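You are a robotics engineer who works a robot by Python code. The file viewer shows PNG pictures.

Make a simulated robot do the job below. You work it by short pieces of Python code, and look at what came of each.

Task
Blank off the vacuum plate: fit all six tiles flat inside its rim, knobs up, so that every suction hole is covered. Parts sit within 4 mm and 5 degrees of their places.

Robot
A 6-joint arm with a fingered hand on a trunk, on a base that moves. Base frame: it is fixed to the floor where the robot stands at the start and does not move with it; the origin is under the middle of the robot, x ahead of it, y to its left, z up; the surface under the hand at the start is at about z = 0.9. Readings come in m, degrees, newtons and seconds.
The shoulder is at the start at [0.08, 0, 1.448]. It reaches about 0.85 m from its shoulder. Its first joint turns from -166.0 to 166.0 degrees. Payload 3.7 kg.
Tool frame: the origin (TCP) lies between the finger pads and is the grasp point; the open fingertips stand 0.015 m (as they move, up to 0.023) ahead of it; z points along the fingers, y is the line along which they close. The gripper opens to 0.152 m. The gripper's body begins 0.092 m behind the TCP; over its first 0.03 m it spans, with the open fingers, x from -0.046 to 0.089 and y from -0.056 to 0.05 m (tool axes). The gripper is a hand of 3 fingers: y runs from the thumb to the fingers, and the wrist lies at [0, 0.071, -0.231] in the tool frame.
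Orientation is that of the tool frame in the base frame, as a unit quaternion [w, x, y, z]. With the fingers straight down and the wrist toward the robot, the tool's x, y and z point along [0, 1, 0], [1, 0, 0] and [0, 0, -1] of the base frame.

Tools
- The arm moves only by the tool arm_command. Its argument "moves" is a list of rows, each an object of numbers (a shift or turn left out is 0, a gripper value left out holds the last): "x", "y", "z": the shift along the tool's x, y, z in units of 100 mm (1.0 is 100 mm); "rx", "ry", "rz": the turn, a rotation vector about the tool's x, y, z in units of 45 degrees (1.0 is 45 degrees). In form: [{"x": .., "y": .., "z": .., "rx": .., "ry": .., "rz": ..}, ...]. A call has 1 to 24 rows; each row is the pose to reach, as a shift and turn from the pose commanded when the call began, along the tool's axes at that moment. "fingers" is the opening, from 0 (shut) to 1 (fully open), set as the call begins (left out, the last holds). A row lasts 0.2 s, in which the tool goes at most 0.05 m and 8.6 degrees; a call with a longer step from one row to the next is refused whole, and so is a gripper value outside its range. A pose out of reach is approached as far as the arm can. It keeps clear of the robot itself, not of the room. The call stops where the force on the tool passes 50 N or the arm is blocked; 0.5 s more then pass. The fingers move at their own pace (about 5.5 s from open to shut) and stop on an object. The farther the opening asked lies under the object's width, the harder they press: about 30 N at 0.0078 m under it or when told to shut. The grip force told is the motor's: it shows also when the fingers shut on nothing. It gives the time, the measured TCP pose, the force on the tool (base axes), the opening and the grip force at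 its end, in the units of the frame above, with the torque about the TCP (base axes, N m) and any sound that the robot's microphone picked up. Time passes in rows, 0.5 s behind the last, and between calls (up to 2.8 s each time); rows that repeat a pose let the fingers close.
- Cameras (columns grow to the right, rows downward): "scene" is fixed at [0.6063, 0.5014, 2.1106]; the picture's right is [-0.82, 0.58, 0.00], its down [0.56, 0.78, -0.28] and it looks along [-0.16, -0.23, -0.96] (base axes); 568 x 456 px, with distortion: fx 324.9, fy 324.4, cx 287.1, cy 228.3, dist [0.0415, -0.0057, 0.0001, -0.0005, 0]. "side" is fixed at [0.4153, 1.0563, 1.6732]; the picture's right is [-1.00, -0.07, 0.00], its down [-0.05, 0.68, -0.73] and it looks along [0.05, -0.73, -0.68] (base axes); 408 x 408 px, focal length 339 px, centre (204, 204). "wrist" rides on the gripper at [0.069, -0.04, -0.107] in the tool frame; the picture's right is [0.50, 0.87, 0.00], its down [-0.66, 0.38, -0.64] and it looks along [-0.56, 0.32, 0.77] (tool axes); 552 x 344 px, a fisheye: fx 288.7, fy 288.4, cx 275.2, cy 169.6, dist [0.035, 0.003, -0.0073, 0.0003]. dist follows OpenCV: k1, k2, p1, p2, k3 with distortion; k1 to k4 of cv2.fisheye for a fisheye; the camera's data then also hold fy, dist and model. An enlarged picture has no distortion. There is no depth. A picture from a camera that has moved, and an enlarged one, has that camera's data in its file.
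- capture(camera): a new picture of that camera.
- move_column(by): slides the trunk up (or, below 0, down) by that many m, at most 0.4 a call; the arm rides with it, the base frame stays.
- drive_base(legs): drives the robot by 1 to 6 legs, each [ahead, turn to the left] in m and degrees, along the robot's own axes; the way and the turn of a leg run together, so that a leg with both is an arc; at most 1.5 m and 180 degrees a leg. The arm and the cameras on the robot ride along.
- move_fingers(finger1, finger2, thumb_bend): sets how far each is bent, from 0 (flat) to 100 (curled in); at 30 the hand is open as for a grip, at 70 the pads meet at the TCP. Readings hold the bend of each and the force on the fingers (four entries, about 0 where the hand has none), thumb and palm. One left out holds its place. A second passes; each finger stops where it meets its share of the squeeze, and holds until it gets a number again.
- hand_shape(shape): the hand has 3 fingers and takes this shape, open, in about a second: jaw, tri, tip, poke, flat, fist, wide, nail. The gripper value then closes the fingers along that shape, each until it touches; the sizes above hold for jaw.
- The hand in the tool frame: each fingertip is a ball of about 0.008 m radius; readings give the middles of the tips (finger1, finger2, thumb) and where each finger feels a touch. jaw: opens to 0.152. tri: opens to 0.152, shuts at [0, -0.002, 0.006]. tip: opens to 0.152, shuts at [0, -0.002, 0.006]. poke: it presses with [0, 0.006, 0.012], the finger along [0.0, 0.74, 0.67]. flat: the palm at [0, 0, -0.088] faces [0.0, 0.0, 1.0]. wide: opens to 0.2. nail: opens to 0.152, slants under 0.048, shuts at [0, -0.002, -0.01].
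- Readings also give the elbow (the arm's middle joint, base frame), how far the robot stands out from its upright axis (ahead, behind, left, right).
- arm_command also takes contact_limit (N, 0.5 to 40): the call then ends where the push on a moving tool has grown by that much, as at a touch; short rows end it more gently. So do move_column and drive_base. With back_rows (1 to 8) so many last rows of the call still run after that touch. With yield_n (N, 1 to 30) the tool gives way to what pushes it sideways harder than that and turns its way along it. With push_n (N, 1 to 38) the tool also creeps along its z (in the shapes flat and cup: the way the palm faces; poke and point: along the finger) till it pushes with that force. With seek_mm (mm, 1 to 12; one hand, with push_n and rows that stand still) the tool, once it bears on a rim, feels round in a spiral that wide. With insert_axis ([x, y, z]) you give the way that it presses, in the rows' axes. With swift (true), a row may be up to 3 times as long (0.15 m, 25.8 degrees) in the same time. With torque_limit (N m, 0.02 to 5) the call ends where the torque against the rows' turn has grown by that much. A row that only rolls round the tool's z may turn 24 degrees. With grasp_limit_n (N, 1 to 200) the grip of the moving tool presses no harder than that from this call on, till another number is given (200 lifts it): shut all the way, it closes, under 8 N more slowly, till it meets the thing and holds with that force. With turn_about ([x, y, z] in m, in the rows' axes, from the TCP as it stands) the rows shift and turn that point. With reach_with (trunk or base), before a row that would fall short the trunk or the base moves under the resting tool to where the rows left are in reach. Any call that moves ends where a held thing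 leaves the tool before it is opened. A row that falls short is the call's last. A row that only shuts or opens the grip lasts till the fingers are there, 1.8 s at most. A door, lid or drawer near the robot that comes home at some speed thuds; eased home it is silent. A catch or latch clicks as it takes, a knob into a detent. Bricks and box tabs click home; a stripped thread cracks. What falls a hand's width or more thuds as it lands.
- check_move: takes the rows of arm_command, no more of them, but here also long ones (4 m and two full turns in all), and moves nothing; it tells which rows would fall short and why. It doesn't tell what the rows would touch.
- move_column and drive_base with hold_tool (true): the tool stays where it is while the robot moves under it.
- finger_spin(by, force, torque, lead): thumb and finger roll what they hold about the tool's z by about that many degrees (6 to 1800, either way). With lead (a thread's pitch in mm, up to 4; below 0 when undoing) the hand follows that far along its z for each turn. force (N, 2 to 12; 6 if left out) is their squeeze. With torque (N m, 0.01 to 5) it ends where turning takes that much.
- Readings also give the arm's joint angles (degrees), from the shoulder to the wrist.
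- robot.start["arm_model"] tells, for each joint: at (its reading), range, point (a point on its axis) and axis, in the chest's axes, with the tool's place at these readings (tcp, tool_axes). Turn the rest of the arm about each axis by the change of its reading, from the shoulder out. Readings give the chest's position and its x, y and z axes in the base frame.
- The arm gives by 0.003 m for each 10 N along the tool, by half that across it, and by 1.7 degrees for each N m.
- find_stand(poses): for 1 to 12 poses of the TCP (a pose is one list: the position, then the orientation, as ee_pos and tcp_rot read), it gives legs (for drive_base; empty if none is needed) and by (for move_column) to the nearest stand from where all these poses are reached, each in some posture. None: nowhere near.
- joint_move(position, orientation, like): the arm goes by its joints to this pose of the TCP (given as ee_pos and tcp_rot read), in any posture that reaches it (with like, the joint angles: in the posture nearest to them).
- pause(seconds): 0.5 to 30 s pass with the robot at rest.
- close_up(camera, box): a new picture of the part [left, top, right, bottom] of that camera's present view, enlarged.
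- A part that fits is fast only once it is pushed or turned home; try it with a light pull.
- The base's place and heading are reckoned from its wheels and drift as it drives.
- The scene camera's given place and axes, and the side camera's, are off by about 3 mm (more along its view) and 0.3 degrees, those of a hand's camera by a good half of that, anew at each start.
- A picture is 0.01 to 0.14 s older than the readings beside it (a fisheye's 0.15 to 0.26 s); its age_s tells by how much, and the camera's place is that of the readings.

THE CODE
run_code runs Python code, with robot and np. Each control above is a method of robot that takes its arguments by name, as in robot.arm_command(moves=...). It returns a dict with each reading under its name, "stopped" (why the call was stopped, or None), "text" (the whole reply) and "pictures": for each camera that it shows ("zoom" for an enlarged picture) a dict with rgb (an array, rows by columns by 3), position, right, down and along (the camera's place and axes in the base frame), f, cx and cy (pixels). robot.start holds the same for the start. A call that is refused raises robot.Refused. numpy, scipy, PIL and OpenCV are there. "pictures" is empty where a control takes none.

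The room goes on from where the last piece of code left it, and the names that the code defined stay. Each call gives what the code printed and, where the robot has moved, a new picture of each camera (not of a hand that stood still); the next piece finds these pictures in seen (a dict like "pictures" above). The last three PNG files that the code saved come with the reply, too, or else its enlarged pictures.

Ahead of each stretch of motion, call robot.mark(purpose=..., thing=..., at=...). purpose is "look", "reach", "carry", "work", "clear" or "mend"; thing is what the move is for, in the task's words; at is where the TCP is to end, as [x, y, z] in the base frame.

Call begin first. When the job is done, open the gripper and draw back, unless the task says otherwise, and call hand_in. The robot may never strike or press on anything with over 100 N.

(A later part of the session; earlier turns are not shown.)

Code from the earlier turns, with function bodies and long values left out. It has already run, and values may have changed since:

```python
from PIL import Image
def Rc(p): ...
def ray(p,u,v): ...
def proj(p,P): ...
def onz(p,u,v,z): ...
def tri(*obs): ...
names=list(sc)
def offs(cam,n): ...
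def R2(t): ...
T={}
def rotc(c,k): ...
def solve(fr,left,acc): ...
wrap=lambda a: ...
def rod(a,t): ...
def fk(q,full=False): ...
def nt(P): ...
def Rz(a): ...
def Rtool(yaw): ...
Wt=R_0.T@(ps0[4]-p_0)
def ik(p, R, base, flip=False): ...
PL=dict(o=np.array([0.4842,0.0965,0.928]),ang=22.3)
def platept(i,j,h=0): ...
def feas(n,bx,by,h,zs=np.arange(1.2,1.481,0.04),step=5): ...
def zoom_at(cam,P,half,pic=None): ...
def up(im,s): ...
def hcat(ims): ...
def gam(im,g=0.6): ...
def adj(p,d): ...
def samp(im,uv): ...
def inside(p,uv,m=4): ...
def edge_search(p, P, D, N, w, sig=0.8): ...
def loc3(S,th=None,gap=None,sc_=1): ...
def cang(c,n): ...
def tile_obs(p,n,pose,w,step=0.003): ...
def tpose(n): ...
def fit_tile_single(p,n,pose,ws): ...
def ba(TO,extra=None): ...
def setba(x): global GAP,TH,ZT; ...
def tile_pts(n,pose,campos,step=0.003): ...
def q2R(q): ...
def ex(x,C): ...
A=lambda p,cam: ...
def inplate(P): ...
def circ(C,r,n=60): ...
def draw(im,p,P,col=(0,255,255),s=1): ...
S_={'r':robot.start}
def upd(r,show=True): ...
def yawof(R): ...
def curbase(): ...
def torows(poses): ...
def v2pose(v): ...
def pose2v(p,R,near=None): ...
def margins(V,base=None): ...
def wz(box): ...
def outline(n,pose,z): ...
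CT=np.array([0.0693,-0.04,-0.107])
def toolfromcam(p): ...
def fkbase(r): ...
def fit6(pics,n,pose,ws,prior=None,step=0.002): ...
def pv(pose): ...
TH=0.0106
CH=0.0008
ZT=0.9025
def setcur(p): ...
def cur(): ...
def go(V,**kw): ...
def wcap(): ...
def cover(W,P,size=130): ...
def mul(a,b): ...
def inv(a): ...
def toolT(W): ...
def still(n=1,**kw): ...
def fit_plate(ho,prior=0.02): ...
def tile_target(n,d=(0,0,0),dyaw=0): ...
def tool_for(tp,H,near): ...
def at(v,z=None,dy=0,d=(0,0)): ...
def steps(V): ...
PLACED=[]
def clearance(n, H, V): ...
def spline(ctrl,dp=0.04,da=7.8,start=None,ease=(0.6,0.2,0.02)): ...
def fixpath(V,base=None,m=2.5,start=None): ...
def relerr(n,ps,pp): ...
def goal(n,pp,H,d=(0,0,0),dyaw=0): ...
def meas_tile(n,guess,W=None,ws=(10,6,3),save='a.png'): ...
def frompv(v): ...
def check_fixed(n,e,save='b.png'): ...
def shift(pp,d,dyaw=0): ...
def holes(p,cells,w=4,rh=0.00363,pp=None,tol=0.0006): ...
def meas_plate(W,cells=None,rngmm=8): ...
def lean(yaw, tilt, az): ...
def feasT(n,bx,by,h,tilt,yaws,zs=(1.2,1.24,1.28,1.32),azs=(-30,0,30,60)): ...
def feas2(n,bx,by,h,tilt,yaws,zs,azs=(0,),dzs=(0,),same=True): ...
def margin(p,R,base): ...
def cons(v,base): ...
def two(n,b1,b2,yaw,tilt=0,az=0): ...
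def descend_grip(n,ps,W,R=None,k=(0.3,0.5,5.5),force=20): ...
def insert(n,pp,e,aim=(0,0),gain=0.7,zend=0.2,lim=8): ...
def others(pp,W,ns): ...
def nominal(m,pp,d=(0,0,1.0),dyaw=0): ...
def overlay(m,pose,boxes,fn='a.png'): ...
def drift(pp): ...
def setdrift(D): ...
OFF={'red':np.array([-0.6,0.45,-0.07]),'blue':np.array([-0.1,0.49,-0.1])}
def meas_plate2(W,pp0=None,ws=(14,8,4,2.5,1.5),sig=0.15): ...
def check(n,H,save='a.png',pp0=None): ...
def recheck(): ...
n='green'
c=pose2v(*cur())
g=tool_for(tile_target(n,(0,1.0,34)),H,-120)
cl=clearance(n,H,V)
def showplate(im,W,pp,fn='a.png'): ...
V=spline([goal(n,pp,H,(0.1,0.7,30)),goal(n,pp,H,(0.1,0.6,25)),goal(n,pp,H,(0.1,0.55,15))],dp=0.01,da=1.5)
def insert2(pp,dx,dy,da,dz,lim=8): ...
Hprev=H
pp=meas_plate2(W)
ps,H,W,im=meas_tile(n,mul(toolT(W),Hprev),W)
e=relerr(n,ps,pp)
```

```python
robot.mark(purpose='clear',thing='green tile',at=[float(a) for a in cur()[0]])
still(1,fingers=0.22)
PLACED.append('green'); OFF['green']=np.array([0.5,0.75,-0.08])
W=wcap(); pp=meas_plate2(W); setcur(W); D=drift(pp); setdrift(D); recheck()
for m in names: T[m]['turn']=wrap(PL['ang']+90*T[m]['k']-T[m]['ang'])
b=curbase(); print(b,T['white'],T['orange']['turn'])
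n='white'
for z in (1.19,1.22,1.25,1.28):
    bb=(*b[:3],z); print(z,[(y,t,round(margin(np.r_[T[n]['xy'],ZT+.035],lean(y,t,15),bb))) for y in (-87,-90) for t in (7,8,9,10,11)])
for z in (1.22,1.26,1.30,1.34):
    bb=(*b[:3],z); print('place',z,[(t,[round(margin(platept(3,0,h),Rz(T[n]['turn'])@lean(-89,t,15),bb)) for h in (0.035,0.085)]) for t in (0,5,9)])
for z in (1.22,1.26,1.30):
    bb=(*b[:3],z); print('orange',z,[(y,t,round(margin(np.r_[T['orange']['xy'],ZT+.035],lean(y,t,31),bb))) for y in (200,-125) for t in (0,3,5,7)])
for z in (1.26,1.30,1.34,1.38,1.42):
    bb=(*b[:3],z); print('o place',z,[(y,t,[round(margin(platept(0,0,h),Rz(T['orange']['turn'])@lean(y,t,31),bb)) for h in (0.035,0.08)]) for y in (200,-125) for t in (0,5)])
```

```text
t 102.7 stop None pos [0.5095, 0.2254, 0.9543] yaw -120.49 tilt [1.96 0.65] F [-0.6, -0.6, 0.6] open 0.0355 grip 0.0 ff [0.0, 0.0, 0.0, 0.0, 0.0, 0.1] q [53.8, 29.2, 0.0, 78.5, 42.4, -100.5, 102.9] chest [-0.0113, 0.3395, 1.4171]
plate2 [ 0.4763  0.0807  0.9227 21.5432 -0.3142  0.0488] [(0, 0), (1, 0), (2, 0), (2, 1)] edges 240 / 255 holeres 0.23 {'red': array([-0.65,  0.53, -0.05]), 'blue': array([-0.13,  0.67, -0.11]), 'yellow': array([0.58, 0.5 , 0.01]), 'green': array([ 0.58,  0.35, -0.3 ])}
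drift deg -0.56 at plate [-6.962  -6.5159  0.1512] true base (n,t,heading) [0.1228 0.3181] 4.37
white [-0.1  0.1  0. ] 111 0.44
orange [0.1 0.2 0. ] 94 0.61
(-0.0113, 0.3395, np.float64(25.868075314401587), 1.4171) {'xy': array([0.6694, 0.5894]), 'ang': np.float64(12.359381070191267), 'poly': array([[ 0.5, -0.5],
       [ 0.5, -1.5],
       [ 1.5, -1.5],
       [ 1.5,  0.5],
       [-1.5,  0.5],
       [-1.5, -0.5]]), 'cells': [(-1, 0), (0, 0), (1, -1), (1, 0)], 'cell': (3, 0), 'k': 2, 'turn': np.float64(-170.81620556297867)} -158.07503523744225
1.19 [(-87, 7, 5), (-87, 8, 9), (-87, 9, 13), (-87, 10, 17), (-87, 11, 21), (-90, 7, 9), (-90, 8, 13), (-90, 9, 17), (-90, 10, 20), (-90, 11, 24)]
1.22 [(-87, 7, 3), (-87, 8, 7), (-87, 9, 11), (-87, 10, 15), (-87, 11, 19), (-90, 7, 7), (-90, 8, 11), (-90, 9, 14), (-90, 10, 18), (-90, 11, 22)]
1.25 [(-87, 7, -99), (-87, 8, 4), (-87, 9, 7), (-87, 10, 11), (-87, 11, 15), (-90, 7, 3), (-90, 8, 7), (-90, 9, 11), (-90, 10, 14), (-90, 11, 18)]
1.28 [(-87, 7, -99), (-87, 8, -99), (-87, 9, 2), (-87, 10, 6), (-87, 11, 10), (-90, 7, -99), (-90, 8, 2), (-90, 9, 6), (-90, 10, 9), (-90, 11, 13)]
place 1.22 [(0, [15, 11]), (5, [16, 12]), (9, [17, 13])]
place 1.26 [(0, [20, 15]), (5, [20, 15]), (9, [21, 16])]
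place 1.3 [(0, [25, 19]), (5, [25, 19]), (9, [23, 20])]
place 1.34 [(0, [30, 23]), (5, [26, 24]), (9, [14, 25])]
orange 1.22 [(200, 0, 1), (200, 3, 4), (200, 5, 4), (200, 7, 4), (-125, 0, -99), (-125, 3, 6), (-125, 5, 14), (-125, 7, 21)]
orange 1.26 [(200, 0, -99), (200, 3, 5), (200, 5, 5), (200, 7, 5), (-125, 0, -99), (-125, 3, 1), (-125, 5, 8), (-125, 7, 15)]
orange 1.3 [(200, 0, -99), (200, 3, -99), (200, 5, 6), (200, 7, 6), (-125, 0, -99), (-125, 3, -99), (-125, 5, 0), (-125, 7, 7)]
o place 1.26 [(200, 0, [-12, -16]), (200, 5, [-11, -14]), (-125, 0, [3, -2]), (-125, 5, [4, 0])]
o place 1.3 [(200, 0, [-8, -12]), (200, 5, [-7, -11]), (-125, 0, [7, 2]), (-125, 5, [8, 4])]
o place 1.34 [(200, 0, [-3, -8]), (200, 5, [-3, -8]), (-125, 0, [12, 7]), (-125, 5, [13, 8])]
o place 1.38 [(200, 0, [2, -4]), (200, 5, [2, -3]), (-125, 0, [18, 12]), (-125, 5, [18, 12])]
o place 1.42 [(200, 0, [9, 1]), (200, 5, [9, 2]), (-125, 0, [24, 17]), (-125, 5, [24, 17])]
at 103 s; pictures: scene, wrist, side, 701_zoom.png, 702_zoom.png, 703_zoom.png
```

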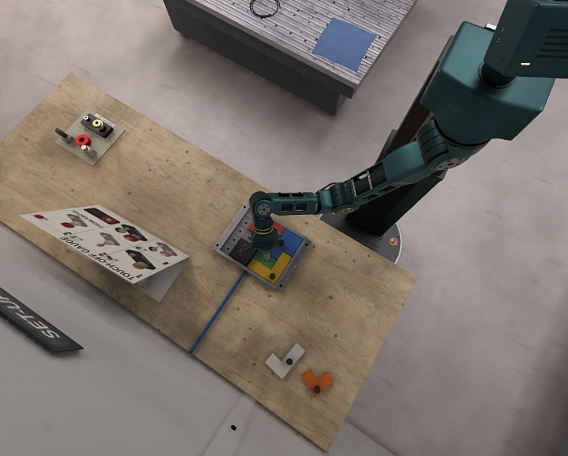

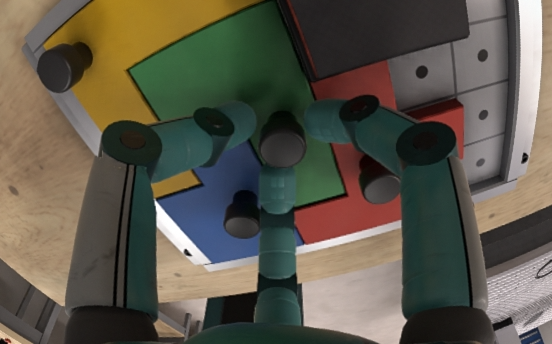

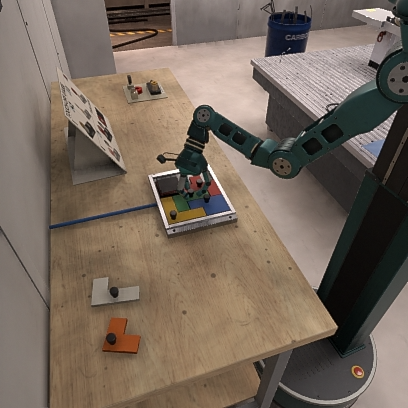

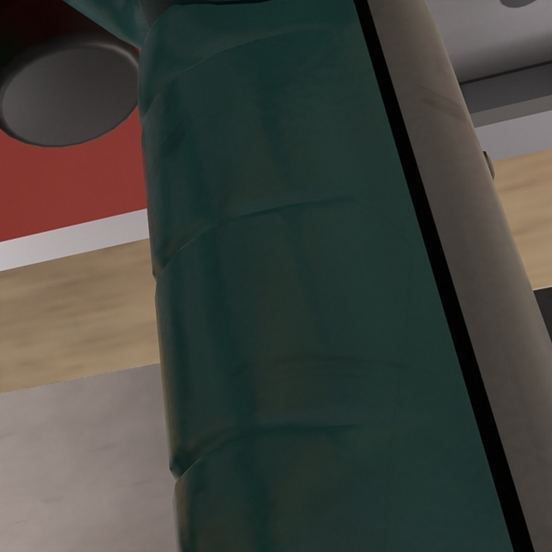

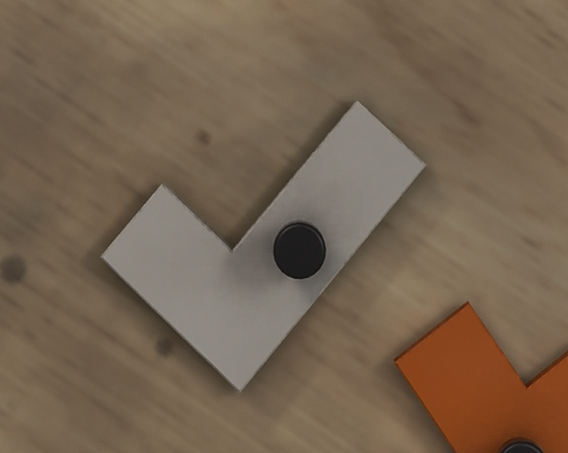

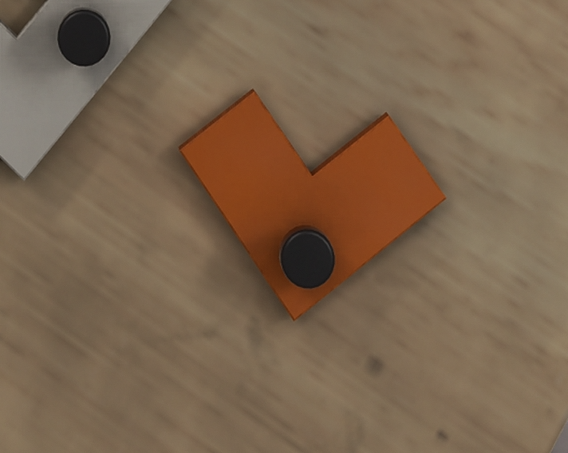

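```python
def signclear(n,H,V):
    # least distance (mm) of hand, camera, wrist and tile to the tent card (a wedge in bench axes)
    out=[]; Di=inv(S_['D'])
    for v in V:
        p,R=v2pose(v); pts=[(p+R@np.array(a),r_) for a,r_ in [((0,0,-0.04),0.06),((0,0,-0.12),0.06),(CT,0.025),(Wt,0.06)]]
        if H is not None: pts+=[(x_,0) for x_ in outline(n,mul((R,p),H),0)[::5]]
        d=[]
        for x_,r_ in pts:
            a,t_,z=nt(Di[0]@x_+Di[1]); d.append(max(t_+0.18,z-1.17,(0.73-a)*0.84+(z-0.90)*0.54)-r_)
        out.append(round(min(d)*1000))
    return out
Rw=lean(-89,8,15); pw=np.r_[T[n]['xy'],ZT+0.029]-Rw@[0,0,0.0065]; Hw=mul(inv((Rw,pw)),tpose(n)); bb=(*b[:3],1.30)
s0=pose2v(pw+[0,0,0.08],Rw,-89); g=tool_for(tile_target(n,(0,-2,35)),Hw,100)
V=spline([at(g,1.03,-3),at(g,1.015),g],start=s0,da=8); V=fixpath(V,bb,start=s0); print(len(V),V,margins(V,bb),signclear(n,Hw,V),clearance(n,Hw,V)[1:])
c=pose2v(*cur()); gw=pose2v(pw,Rw,-89); mid=0.35*c+0.65*gw; mid[2]=0.99
print([round(margin(*v2pose(mid),(*b[:3],z))) for z in np.linspace(1.417,1.22,5)])
```

```text
28 [[  0.6682   0.579    1.0182 -85.1033   1.9506  -7.9034]
 [  0.6702   0.5579   1.0187 -77.31     1.6932  -9.3096]
 [  0.6743   0.5362   1.0192 -69.5167   1.4227 -11.4908]
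 [  0.6797   0.5142   1.0197 -61.7234   1.1438 -14.1245]
 [  0.6858   0.4921   1.0201 -53.93     0.8599 -16.9775]
 [  0.6921   0.47     1.0206 -46.1367   0.5741 -19.8485]
 [  0.6981   0.4482   1.0211 -38.3433   0.2889 -22.5573]
 [  0.7034   0.4267   1.0215 -30.5499   0.0072 -24.9448]
 [  0.7077   0.4055   1.0219 -22.7565  -0.2687 -26.8751]
 [  0.7106   0.3849   1.0224 -14.9631  -0.5364 -28.2385]
 [  0.7119   0.3649   1.0228  -7.1696  -0.7938 -28.9542]
 [  0.7113   0.3453   1.0232   0.6238  -1.0393 -28.9718]
 [  0.7087   0.3263   1.0235   8.4173  -1.2715 -28.2722]
 [  0.704    0.3078   1.0239  16.2108  -1.4898 -26.8669]
 [  0.6973   0.2897   1.0242  24.0044  -1.6938 -24.7966]
 [  0.6888   0.272    1.0245  31.798   -1.8843 -22.1289]
 [  0.6786   0.2545   1.0248  39.5916  -2.0621 -18.955 ]
 [  0.667    0.2372   1.025   47.3853  -2.2293 -15.3865]
 [  0.6544   0.22     1.0252  55.1791  -2.3882 -11.5521]
 [  0.6413   0.2028   1.0253  62.9729  -2.5418  -7.5943]
 [  0.628    0.1856   1.0254  70.7669  -2.6936  -3.6675]
 [  0.6153   0.1683   1.0253  78.561   -2.8474   0.0606]
 [  0.6036   0.1508   1.025   86.3554  -3.0073   3.4009]
 [  0.5939   0.1331   1.0243  94.1505  -3.178    6.1055]
 [  0.5896   0.1233   1.0123  99.7514  -3.2777   7.2814]
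 [  0.5895   0.1233   0.9976 100.161   -3.2773   7.2977]
 [  0.5895   0.1233   0.9927 100.1836  -3.2773   7.2979]
 [  0.5895   0.1233   0.9922 100.1838  -3.2773   7.2979]] [9, 7, 6, 5, 5, 5, 4, 4, 3, 3, 2, 2, 2, 2, 3, 3, 3, 4, 5, 6, 8, 11, 14, 17, 20, 21, 22, 22] [349, 329, 311, 294, 278, 264, 251, 239, 228, 206, 187, 170, 155, 137, 122, 110, 99, 90, 82, 75, 75, 84, 88, 98, 99, 91, 89, 88] [104.4  99.7  96.7  96.5  97.1  98.7 100.9 103.1 104.8 105.6 104.6 102.   98.1  77.2  54.   31.8  21.7   5.2   7.2  10.5  14.5  19.4  24.1  12.    6.5   6.5
   6. ]
[26, 19, 13, 8, 4]
at 103 s; pictures: none, as the robot has not moved
```

```python
mid=0.2*c+0.8*gw; mid[2]=0.985
V=spline([at(c,0.982),at(c,1.0),at(mid,0.995,d=(-0.03,-0.07)),mid],ease=(0.6,0.2)); ms=[round(margin(*v2pose(mid),(*b[:3],z))) for z in np.linspace(1.417,1.22,5)]; print(V,margins(V),ms)
assert min(margins(V))>2 and min(ms)>3
robot.mark(purpose='reach',thing='white tile',at=[float(a) for a in pw])
r=go(V,fingers=0.25); assert not r['stopped']
r=upd(robot.move_column(by=-0.195,hold_tool=True)); assert not r['stopped']
W=wcap(); setcur(W); ps,_,W,im=meas_tile(n,tpose(n),W); print(T[n]['xy'])
```

```text
[[   0.5077    0.2251    0.9668 -120.4151    0.601    -1.8819]
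 [   0.5077    0.2251    0.9898 -120.4151    0.601    -1.8819]
 [   0.5208    0.2543    0.9972 -117.1015    0.756    -2.4985]
 [   0.5358    0.288     0.998  -113.2774    0.9349   -3.21  ]
 [   0.5508    0.3216    0.9978 -109.4505    1.1139   -3.9221]
 [   0.5658    0.3553    0.997  -105.6894    1.2898   -4.622 ]
 [   0.5807    0.389     0.9958 -102.3068    1.4481   -5.2514]
 [   0.5956    0.4226    0.994   -99.4219    1.583    -5.7882]
 [   0.6103    0.4562    0.9916  -97.1575    1.6889   -6.2095]
 [   0.6249    0.4897    0.9884  -95.6939    1.7574   -6.4819]
 [   0.6335    0.5097    0.9859  -95.3106    1.7753   -6.5532]
 [   0.6364    0.5164    0.985   -95.283     1.7766   -6.5583]] [13, 9, 9, 11, 12, 14, 17, 20, 24, 29, 26, 23] [23, 26, 20, 15, 10]
t 105.7 stop None pos [0.6354, 0.5197, 0.9822] yaw -95.40 tilt [6.51 1.98] F [0.1, 1.0, 0.6] open 0.0384 grip 0.1 ff [0.0, 0.0, 0.0, 0.0, 0.0, 0.0] q [18.9, 49.3, 0.0, 45.7, 40.6, -80.9, 98.4] chest [-0.0111, 0.3395, 1.4171]
target [  0.6364   0.5164   0.985  -95.283    1.7766  -6.5583]
t 109.0 stop None pos [0.6347, 0.5183, 0.984] yaw -95.40 tilt [6.51 1.98] F [0.3, 0.7, -0.4] open 0.0384 grip 0.0 ff [0.0, 0.0, 0.0, 0.0, 0.0, 0.0] q [19.0, 60.1, 0.0, 66.1, 41.7, -104.6, 118.7] chest [-0.0107, 0.34, 1.2247]
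white pose [ 0.6684  0.5913  0.8965 12.2848 -0.1382  0.0858] inl 74 / 74 med 0.04 sd [0.02 0.01 0.1  0.18 0.14 0.03] 
  tool [  0.6348   0.518    0.9851 -95.3355   1.9397  -6.3958] | knob mid in tool mm [ 19.9234 -73.4211  65.4123] tilt in tool [ 6.2455 -2.6655]
[0.6694 0.5894]
at 109 s; pictures: scene, wrist, side, a.png
```

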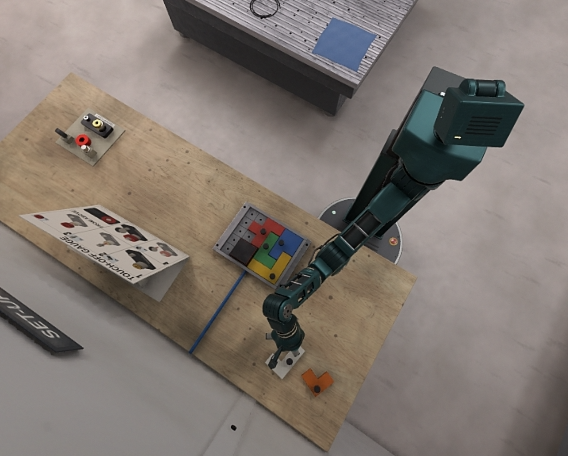

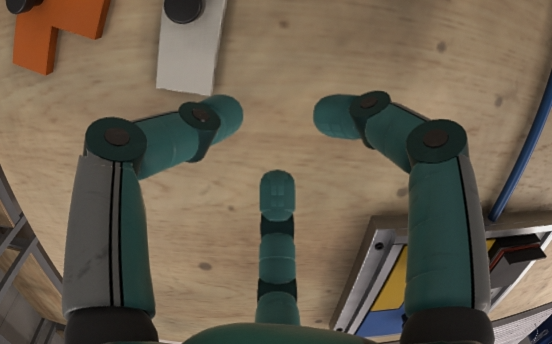

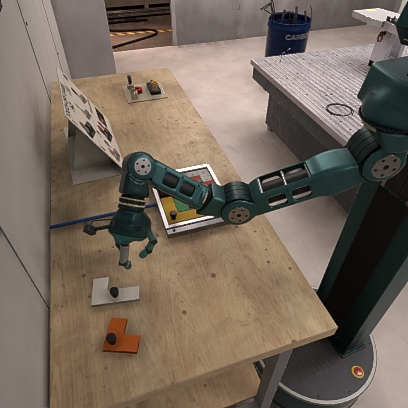

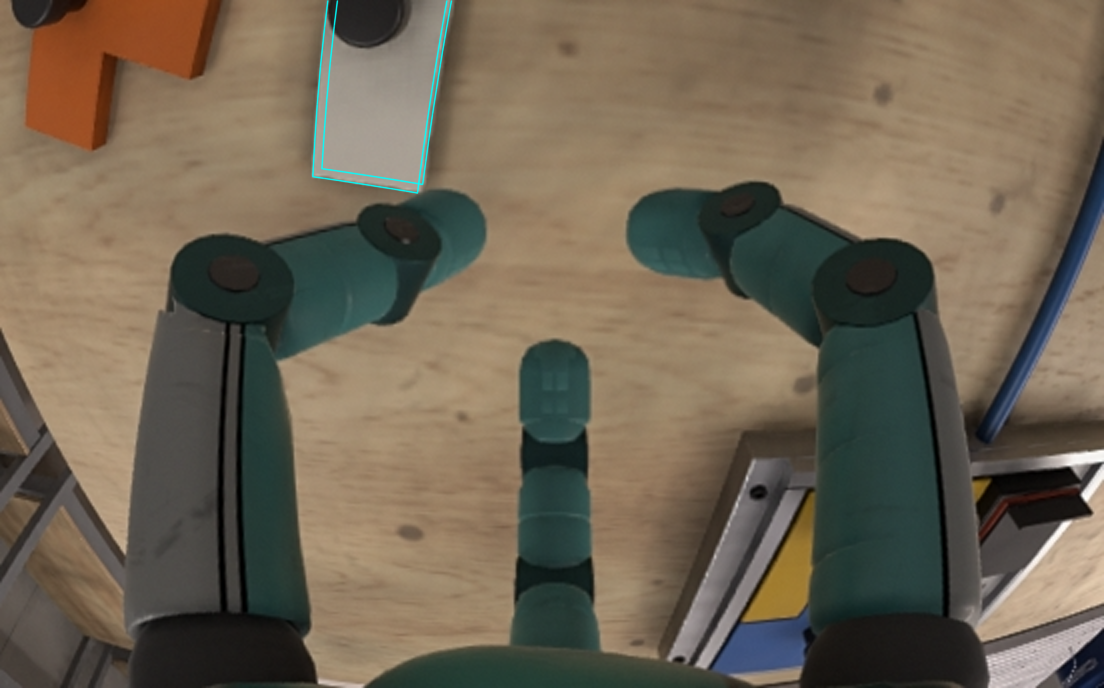

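```python
V=spline([at(gw,0.975),at(gw,0.964)],dp=0.028); print(margins(V)); print(robot.check_move(moves=torows([v2pose(v) for v in V]+[v2pose(gw)]))['text'])
r=go(V)
ps,H,W,im=meas_tile(n,tpose(n)); setcur(W)
overlay(n,ps,[[200,0,300,100],[270,0,400,100],[200,100,320,200]],'b.png')
```

```text
[12, 16, 21, 14, 13, 13]
every row is in reach
fingertips at the last pose, as now bent (base frame): [[0.694, 0.577, 0.933], [0.646, 0.576, 0.926], [0.669, 0.617, 0.931]]
t 110.3 stop None pos [0.6697, 0.5901, 0.9639] yaw -88.85 tilt [7.76 2.14] F [-0.4, -0.6, 0.1] open 0.0384 grip 0.1 ff [0.0, 0.0, 0.1, 0.1, 0.0, 0.0] q [12.7, 70.8, 0.0, 36.6, 39.2, -89.5, 105.2] chest [-0.0107, 0.3399, 1.2248]
target [  0.6686   0.5892   0.964  -89.       2.0706  -7.7274]
white pose [ 0.6713  0.5908  0.901  12.2844 -0.6983  0.1716] inl 98 / 152 med 0.15 sd [0.   0.   0.02 0.05 0.02 0.01] 
  tool [  0.6682   0.5892   0.9643 -88.8367   2.005   -7.6764] | knob mid in tool mm [-1.4131 -0.7877 34.5536] tilt in tool [ 7.8728 -2.5366]
at 110 s; pictures: scene, wrist, side, a.png, b.png
```

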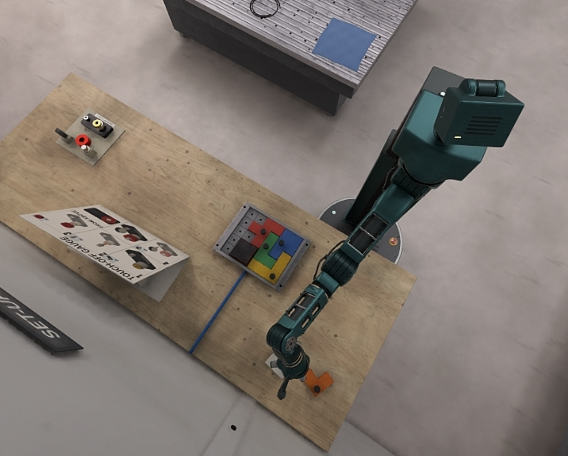

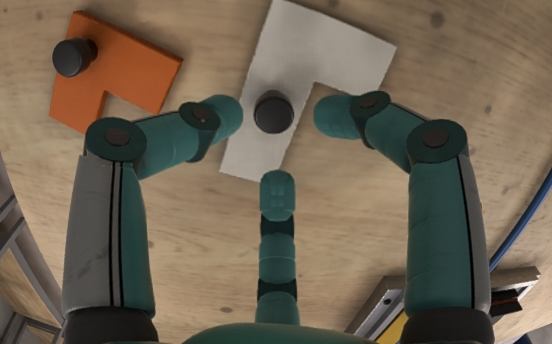

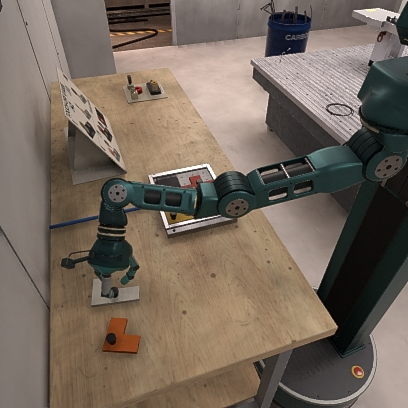

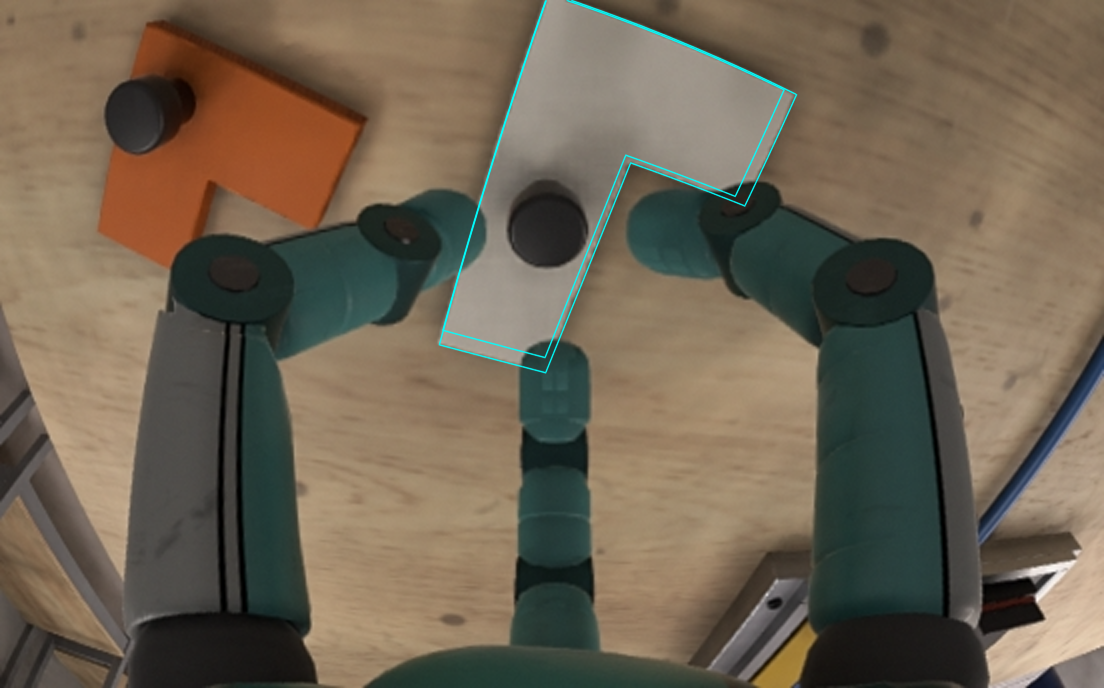

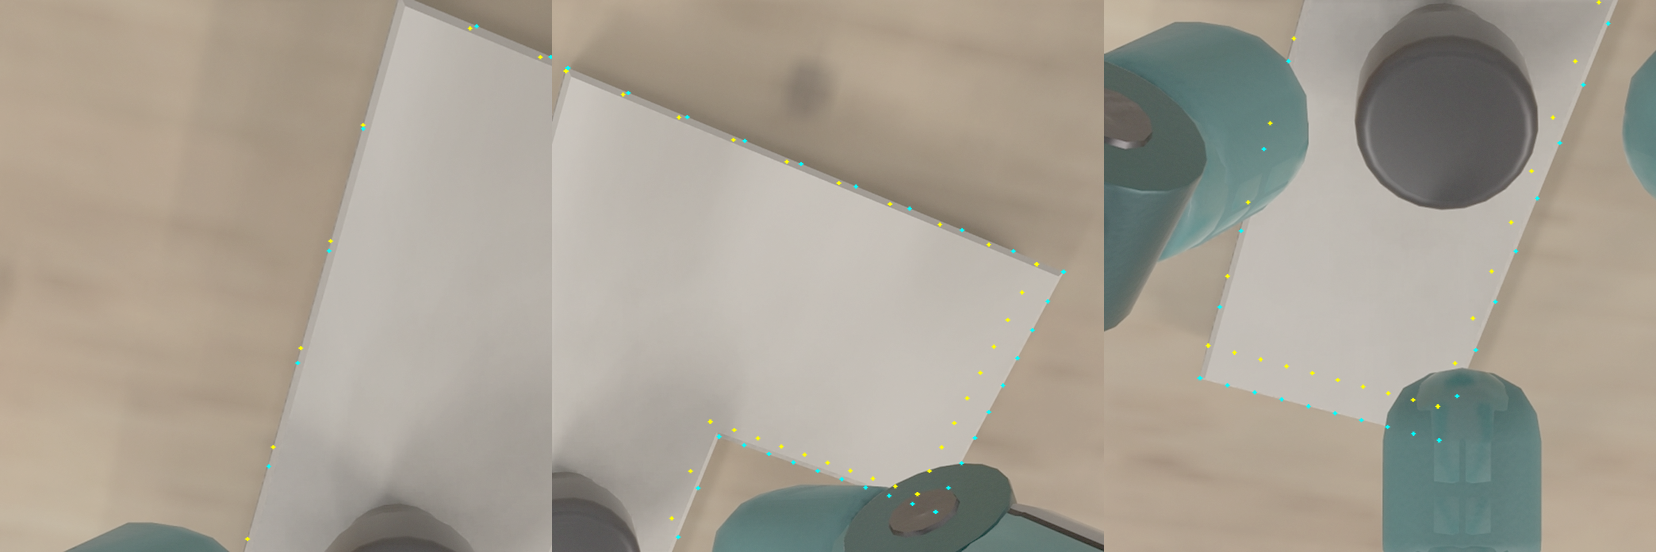

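```python
def descend(n,ps,W,R,k=(0.3,0.5,6.8)):
    setcur(W); c=pose2v(*cur()); g=pose2v(ps[1]+[0,0,0.029]-R@np.array(k)/1e3,R,c[3])
    V=spline([at(g,g[2]+0.02),at(g,g[2]+0.012),g],dp=0.018); print(margins(V))
    r=go(V); assert not r['stopped']
    ps,H,W,im=meas_tile(n,ps); setcur(W); Hi=inv(H)
    print('tips in tile mm',(np.array(r['fingertips'])*[.68,.68,1]@Hi[0].T+Hi[1])*1000); return ps,H,W
ps=(ps[0],np.r_[ps[1][:2],0.9016])
ps,H,W=descend(n,ps,W,Rw)
Image.fromarray(up(gam(zoom_at('side',ps[1]+[0,0,0.03],24)['rgb']),2)).save('b.png')
```

```text
[11, 10, 9, 9, 9, 9]
t 111.7 stop None pos [0.6705, 0.593, 0.9371] yaw -88.85 tilt [7.87 2.25] F [0.4, 0.7, -0.3] open 0.0384 grip 0.1 ff [0.0, 0.0, 0.0, 0.1, 0.0, 0.0] q [12.5, 70.1, 0.0, 32.0, 39.3, -85.2, 102.0] chest [-0.0108, 0.34, 1.2248]
target [  0.6701   0.5911   0.9373 -89.       2.0706  -7.7274]
white pose [ 0.6725  0.5906  0.9014 12.3119 -0.0685 -0.2614] inl 117 / 126 med 0.05 sd [0.   0.01 0.03 0.06 0.02 0.01] 
  tool [  0.6716   0.5937   0.9353 -88.8406   2.1783  -7.8712] | knob mid in tool mm [0.0195 3.1763 4.8789] tilt in tool [ 7.6291 -2.0861]
tips in tile mm [[ 14.5837  -9.141   30.1066]
 [-17.0923  -3.1919  24.8542]
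 [  4.5009  21.0861  28.8065]]
at 112 s; pictures: scene, wrist, side, a.png, b.png
```

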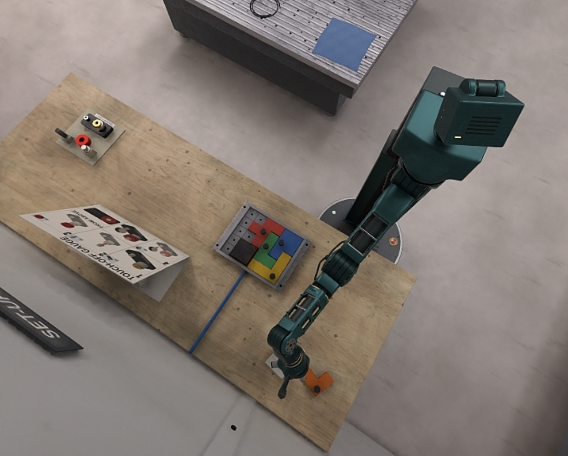

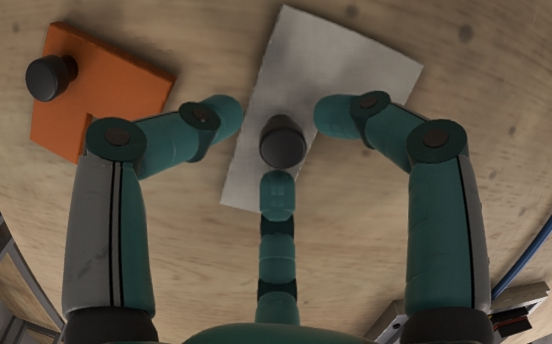

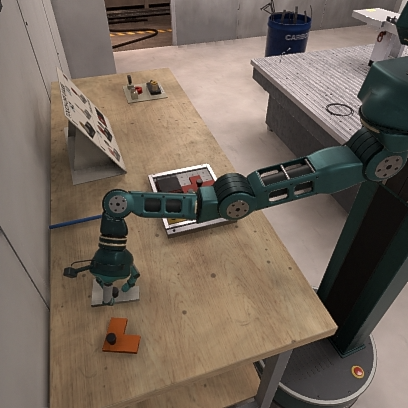

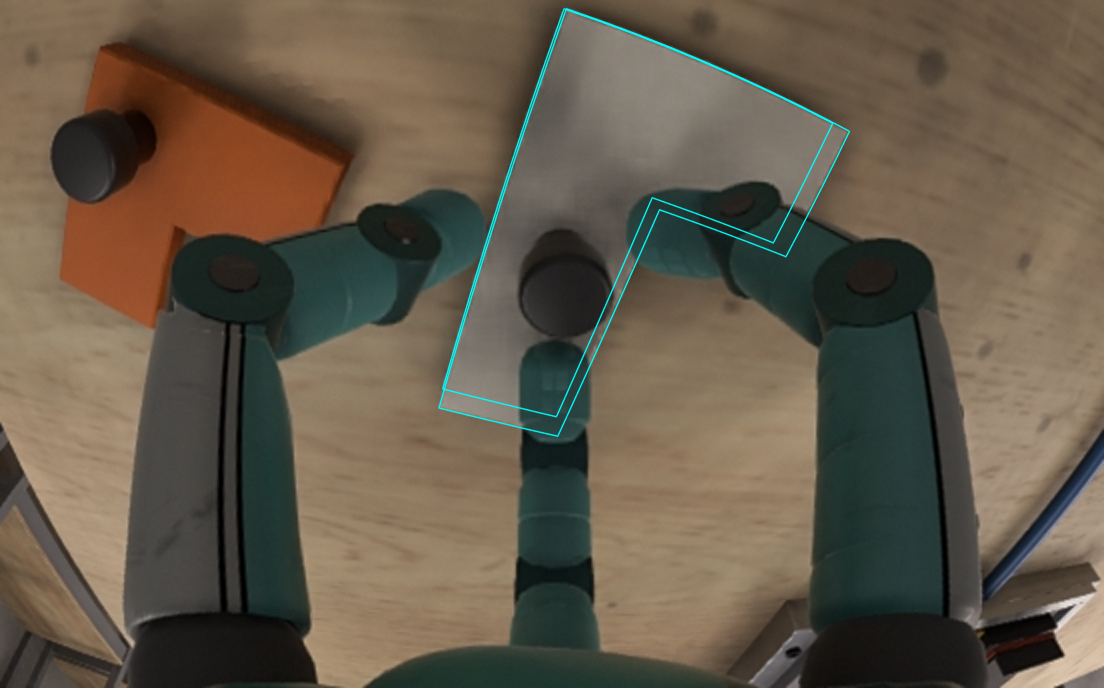

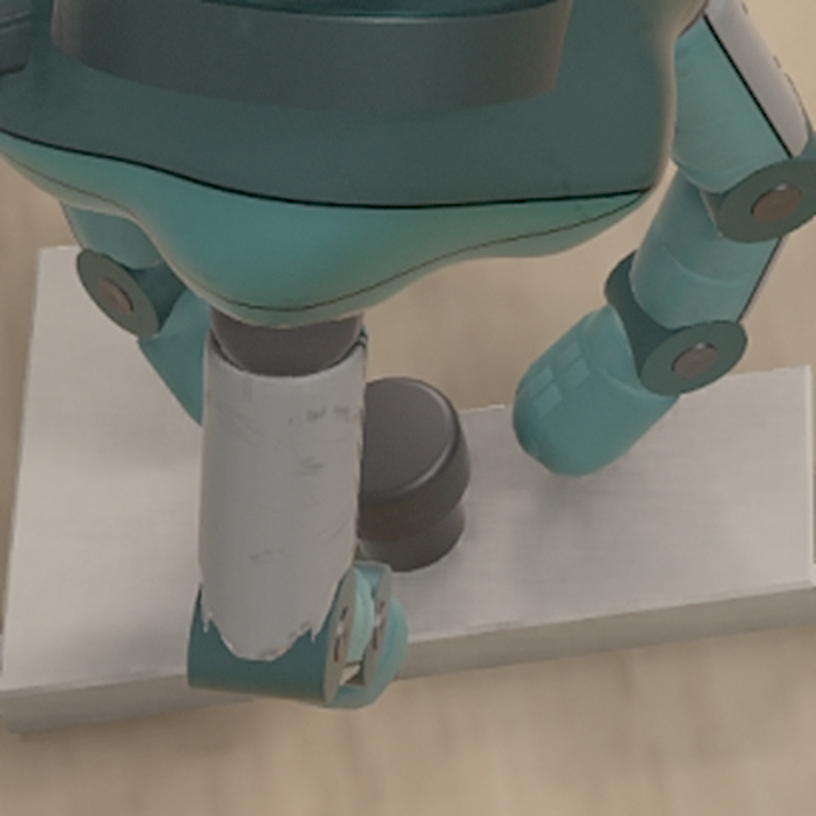

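```python
c=pose2v(*cur()); g=at(c,c[2]+0.0019,d=(0.0003,-0.0018))
r=go(np.array([g]*5),fingers=0.0,grasp_limit_n=22); print(r.get('touch'))
ps,H,W,im=meas_tile(n,ps); setcur(W); Hi=inv(H); print('tips in tile mm',(np.array(r['fingertips'])@Hi[0].T+Hi[1])*1000)
```

```text
t 113.1 stop None pos [0.6698, 0.5891, 0.9361] yaw -88.74 tilt [7.75 2.14] F [-0.2, 0.0, 0.6] open 0.0173 grip 15.1 ff [12.0, 11.5, 0.0, 0.0, 13.2, 0.1] q [12.7, 70.1, 0.0, 32.2, 39.4, -85.6, 102.0] chest [-0.0105, 0.3401, 1.2247]
target [  0.6719   0.5919   0.9372 -88.8406   2.1783  -7.8712]
[[0.0089, 0.0063, 0.0046], [-0.0103, 0.0068, 0.006], [0.0002, -0.0086, 0.0063]]
white pose [ 0.6705  0.5885  0.9005 12.58    0.0775  0.1616] inl 90 / 107 med 0.05 sd [0.01 0.01 0.04 0.1  0.03 0.01] 
  tool [  0.67     0.5903   0.9361 -88.8837   2.0824  -7.7115] | knob mid in tool mm [-0.3452  2.1016  6.5732] tilt in tool [ 7.8843 -1.8446]
tips in tile mm [[ 12.6735  -8.4871  33.0684]
 [-15.5532  -3.2833  28.1538]
 [  2.8678  16.4363  29.9573]]
at 113 s; pictures: scene, wrist, side, a.png
```

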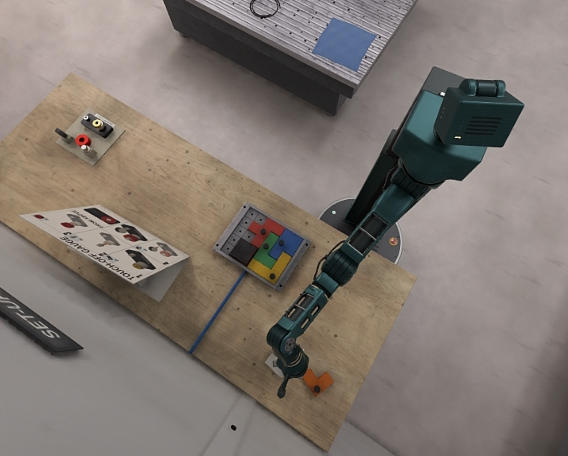

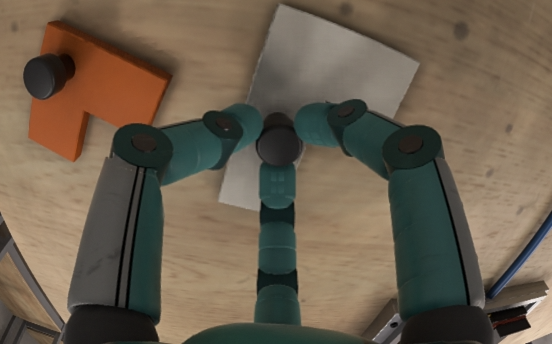

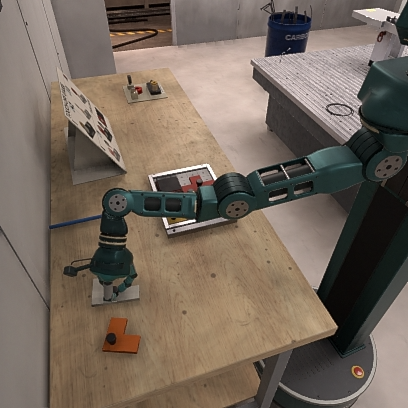

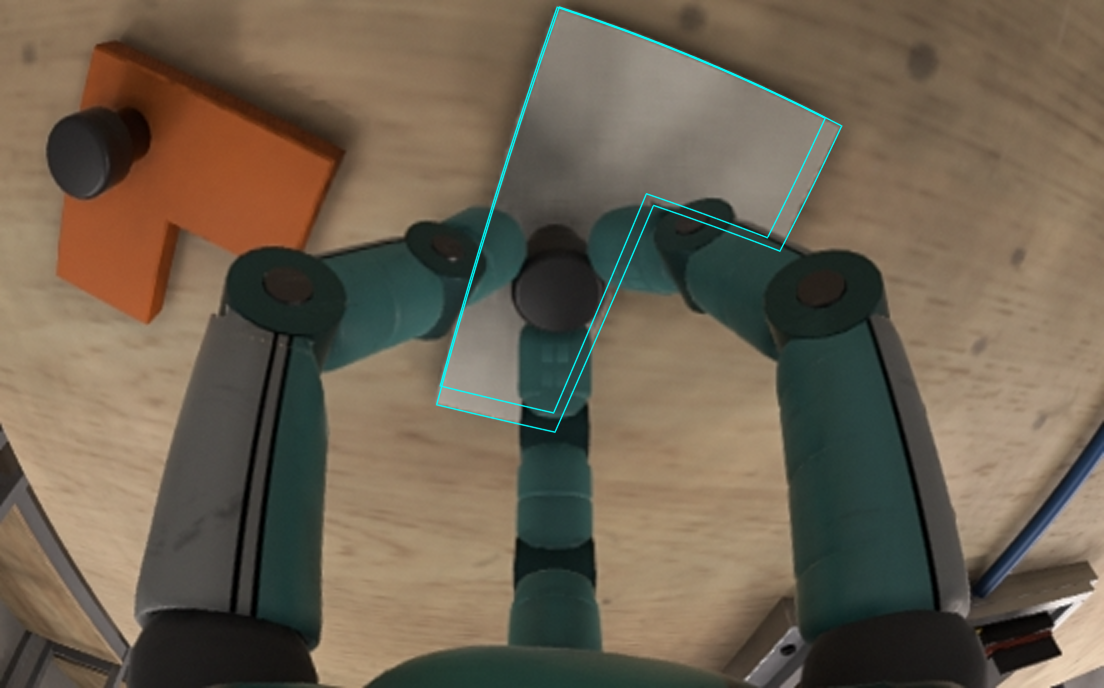

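```python
robot.mark(purpose='carry',thing='white tile',at=[float(a) for a in platept(3,0,0.036)])
r=upd(robot.move_column(by=0.10)); print(r.get('touch'))
W=wcap(); ps,H,W,im=meas_tile(n,mul(toolT(W),H),W); setcur(W); Hi=inv(H); print('tips in tile mm',(np.array(r['fingertips'])@Hi[0].T+Hi[1])*1000)
g=tool_for(tile_target(n,(0,-2,48)),H,100)
V=spline([at(g,1.035,-3),at(g,1.022),g],da=7.6); V=fixpath(V,m=3.5); print(len(V),V,margins(V),signclear(n,H,V),clearance(n,H,V),steps(V))
```

```text
t 115.0 stop None pos [0.6719, 0.5898, 1.0362] yaw -88.97 tilt [7.98 2.13] F [-0.8, 0.1, -0.9] open 0.0173 grip 21.8 ff [18.5, 18.2, 0.0, 0.1, 19.6, 0.1] q [12.7, 70.1, 0.0, 32.3, 39.4, -85.7, 102.1] chest [-0.01, 0.341, 1.3222]
[[0.0089, 0.0057, 0.0053], [-0.0092, 0.0074, 0.0066], [-0.0003, -0.0086, 0.0054]]
white pose [ 0.6719  0.5885  1.0026 13.034   0.3232 -0.9908] inl 99 / 105 med 0.06 sd [0.01 0.01 0.04 0.09 0.03 0.01] 
  tool [  0.6712   0.5903   1.0367 -88.8513   2.2089  -7.816 ] | knob mid in tool mm [-0.5144  2.2016  4.9478] tilt in tool [ 6.8441 -1.7439]
tips in tile mm [[ 13.0684  -8.5157  31.2301]
 [-15.4799  -2.8407  27.0114]
 [  4.7031  15.7812  29.009 ]]
27 [[  0.6719   0.5768   1.0366 267.4367   2.3275  -7.9471]
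 [  0.6786   0.5424   1.0366 260.0128   3.0298  -9.156 ]
 [  0.6896   0.5034   1.0365 252.589    3.9948 -11.102 ]
 [  0.7037   0.4632   1.0364 245.1651   4.9796 -13.5477]
 [  0.72     0.4245   1.0363 237.7413   5.7854 -16.3321]
 [  0.7379   0.3894   1.0362 230.3174   6.2493 -19.3103]
 [  0.7566   0.3597   1.0361 222.8936   6.2547 -22.3355]
 [  0.7751   0.3364   1.0359 215.4698   5.7409 -25.2533]
 [  0.7926   0.3197   1.0358 208.0461   4.7087 -27.9025]
 [  0.8078   0.3092   1.0357 200.6223   3.2193 -30.1191]
 [  0.8198   0.304    1.0355 193.1986   1.3872 -31.7439]
 [  0.8274   0.3024   1.0353 185.7749  -0.633  -32.6331]
 [  0.8298   0.3026   1.0351 178.3512  -2.6642 -32.6691]
 [  0.8263   0.3026   1.0349 170.9275  -4.5268 -31.772 ]
 [  0.8165   0.3006   1.0347 163.5039  -6.0594 -29.9096]
 [  0.8004   0.295    1.0344 156.0803  -7.1369 -27.1057]
 [  0.7784   0.2848   1.0341 148.6568  -7.6856 -23.4441]
 [  0.7515   0.2695   1.0338 141.2334  -7.6919 -19.0701]
 [  0.7209   0.2493   1.0334 133.81    -7.2049 -14.1876]
 [  0.6884   0.225    1.033  126.3868  -6.3331  -9.0534]
 [  0.6559   0.1978   1.0325 118.9637  -5.2352  -3.9719]
 [  0.6259   0.1694   1.0318 111.5408  -4.1101   0.7042]
 [  0.6014   0.1417   1.0308 104.1185  -3.1966   4.5373]
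 [  0.5896   0.1211   1.0239  98.8839  -2.899    6.4054]
 [  0.5891   0.1209   1.0092  99.6241  -2.8753   6.4702]
 [  0.5891   0.1209   1.0043  99.6605  -2.8751   6.4708]
 [  0.5891   0.1209   1.0038  99.6607  -2.8751   6.4708]] [16, 27, 29, 33, 38, 38, 31, 24, 17, 12, 8, 5, 3, 3, 11, 18, 26, 33, 35, 36, 30, 25, 21, 21, 22, 23, 23] [347, 316, 280, 244, 210, 181, 154, 128, 108, 91, 82, 79, 80, 83, 86, 89, 89, 95, 93, 82, 66, 96, 93, 106, 98, 96, 95] [ 96.4 101.9  99.9 100.4 103.7 110.9 122.  136.3 151.2 158.9 166.8 173.5 171.4 162.5 147.4 125.5  97.   62.9  39.2  15.2  16.9  24.8  30.8  25.1  10.4   6.5
   6.5] (np.float64(0.04257676140196176), np.float64(8.899595601428969))
at 115 s; pictures: scene, wrist, side, a.png
```

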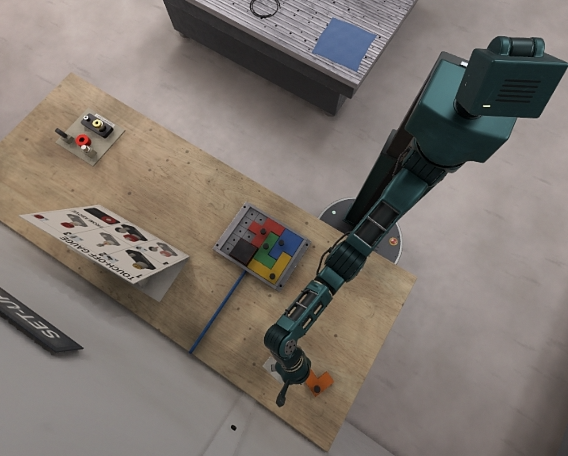

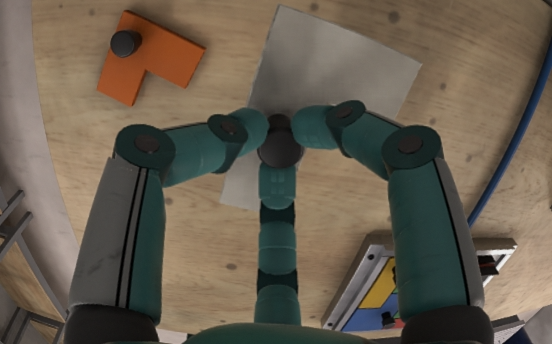

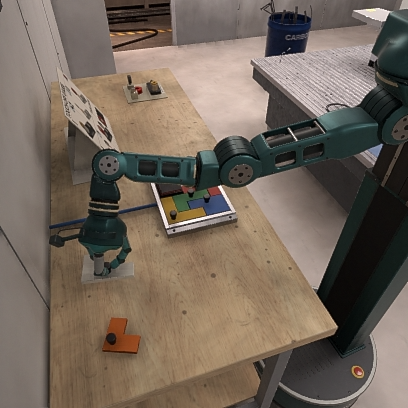

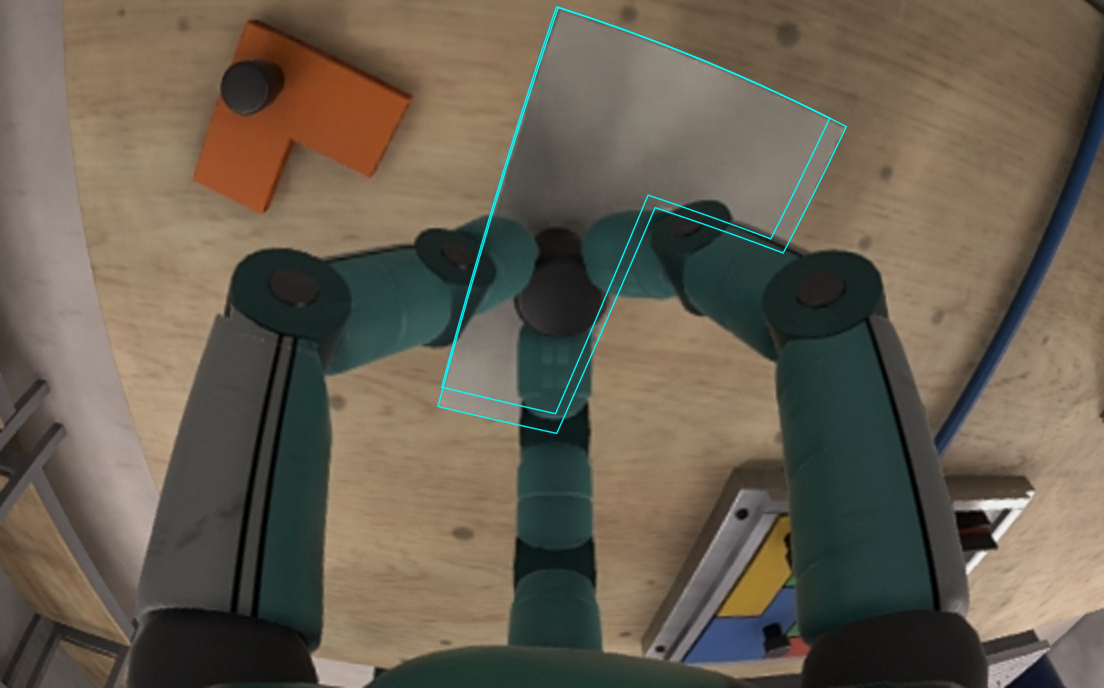

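```python
s0=pose2v(*cur())
V=spline([at(g,1.035,-3),at(g,1.022),g],da=7.2,start=s0); V=fixpath(V,m=3.5,start=s0); print(len(V),V,margins(V),signclear(n,H,V),clearance(n,H,V),steps(V))
Q=np.array([ik(*v2pose(v),curbase())[0] for v in V]); print(np.round(Q[::2]),abs(np.diff(Q,axis=0)).max(0))
print(robot.check_move(moves=torows([v2pose(v) for v in V[:24]]))['text'])
```

```text
30 [[  0.6696   0.5818   1.0366 -85.2993   2.104   -7.6911]
 [  0.6666   0.5657   1.0366 -78.1953   1.878   -7.7617]
 [  0.6635   0.5502   1.0365 -71.0913   1.6418  -8.0703]
 [  0.6606   0.5348   1.0364 -63.9872   1.402   -8.5222]
 [  0.6577   0.5191   1.0363 -56.8831   1.1642  -9.0501]
 [  0.655    0.5028   1.0362 -49.7791   0.9329  -9.5965]
 [  0.6525   0.4857   1.0361 -42.675    0.7121 -10.1102]
 [  0.65     0.4675   1.036  -35.5709   0.5044 -10.5456]
 [  0.6477   0.4482   1.0359 -28.4668   0.3115 -10.8634]
 [  0.6456   0.4278   1.0358 -21.3627   0.1335 -11.0312]
 [  0.6435   0.4065   1.0357 -14.2586  -0.0306 -11.0242]
 [  0.6414   0.3844   1.0355  -7.1544  -0.1831 -10.8255]
 [  0.6392   0.3619   1.0354  -0.0502  -0.327  -10.4262]
 [  0.637    0.3393   1.0352   7.0539  -0.4663  -9.8256]
 [  0.6345   0.3169   1.035   14.1581  -0.6052  -9.0299]
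 [  0.6318   0.2951   1.0348  21.2624  -0.7478  -8.0523]
 [  0.6289   0.2743   1.0346  28.3666  -0.8978  -6.9121]
 [  0.6256   0.2545   1.0344  35.4709  -1.0583  -5.6331]
 [  0.622    0.2361   1.0341  42.5752  -1.2313  -4.2434]
 [  0.6181   0.2189   1.0338  49.6796  -1.4175  -2.7742]
 [  0.614    0.203    1.0335  56.784   -1.6167  -1.2587]
 [  0.6096   0.1881   1.0331  63.8885  -1.8271   0.2678]
 [  0.6052   0.174    1.0327  70.9931  -2.0459   1.7685]
 [  0.6007   0.1603   1.0322  78.0978  -2.2693   3.2043]
 [  0.5963   0.1466   1.0315  85.2028  -2.4928   4.5314]
 [  0.5921   0.1326   1.0306  92.3081  -2.7103   5.6928]
 [  0.5891   0.1209   1.0241  98.8622  -2.8744   6.4578]
 [  0.5891   0.1209   1.0093  99.6233  -2.8751   6.4707]
 [  0.5891   0.1209   1.0043  99.6605  -2.8751   6.4708]
 [  0.5891   0.1209   1.0038  99.6607  -2.8751   6.4708]] [8, 6, 4, 3, 2, 1, 1, -1, -4, -6, -8, -9, -9, -99, -99, -99, -5, -4, -3, -1, 2, 5, 8, 11, 14, 17, 21, 22, 23, 23] [350, 335, 322, 311, 300, 290, 280, 269, 259, 248, 236, 224, 212, 194, 174, 154, 136, 120, 106, 94, 93, 95, 91, 93, 98, 102, 106, 98, 96, 95] [ 94.7 102.5  95.4  86.4  75.5  68.7  67.5  67.9  68.3  68.2  67.   63.9  55.4  52.2  46.6  30.6  30.6  28.5  25.2  24.8  25.3  25.7  26.6  28.2  30.   31.6
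  25.3  10.4   6.5   6.5] (np.float64(0.022740207815506338), np.float64(7.292729154939166))
Traceback (most recent call last):
  File "code75", line 4, in <module>
    Q=np.array([ik(*v2pose(v),curbase())[0] for v in V]); print(np.round(Q[::2]),abs(np.diff(Q,axis=0)).max(0))
                ~~~~~~~~~~~~~~~~~~~~~~~~^^^
TypeError: 'NoneType' object is not subscriptable
at 115 s; pictures: none, as the robot has not moved
```

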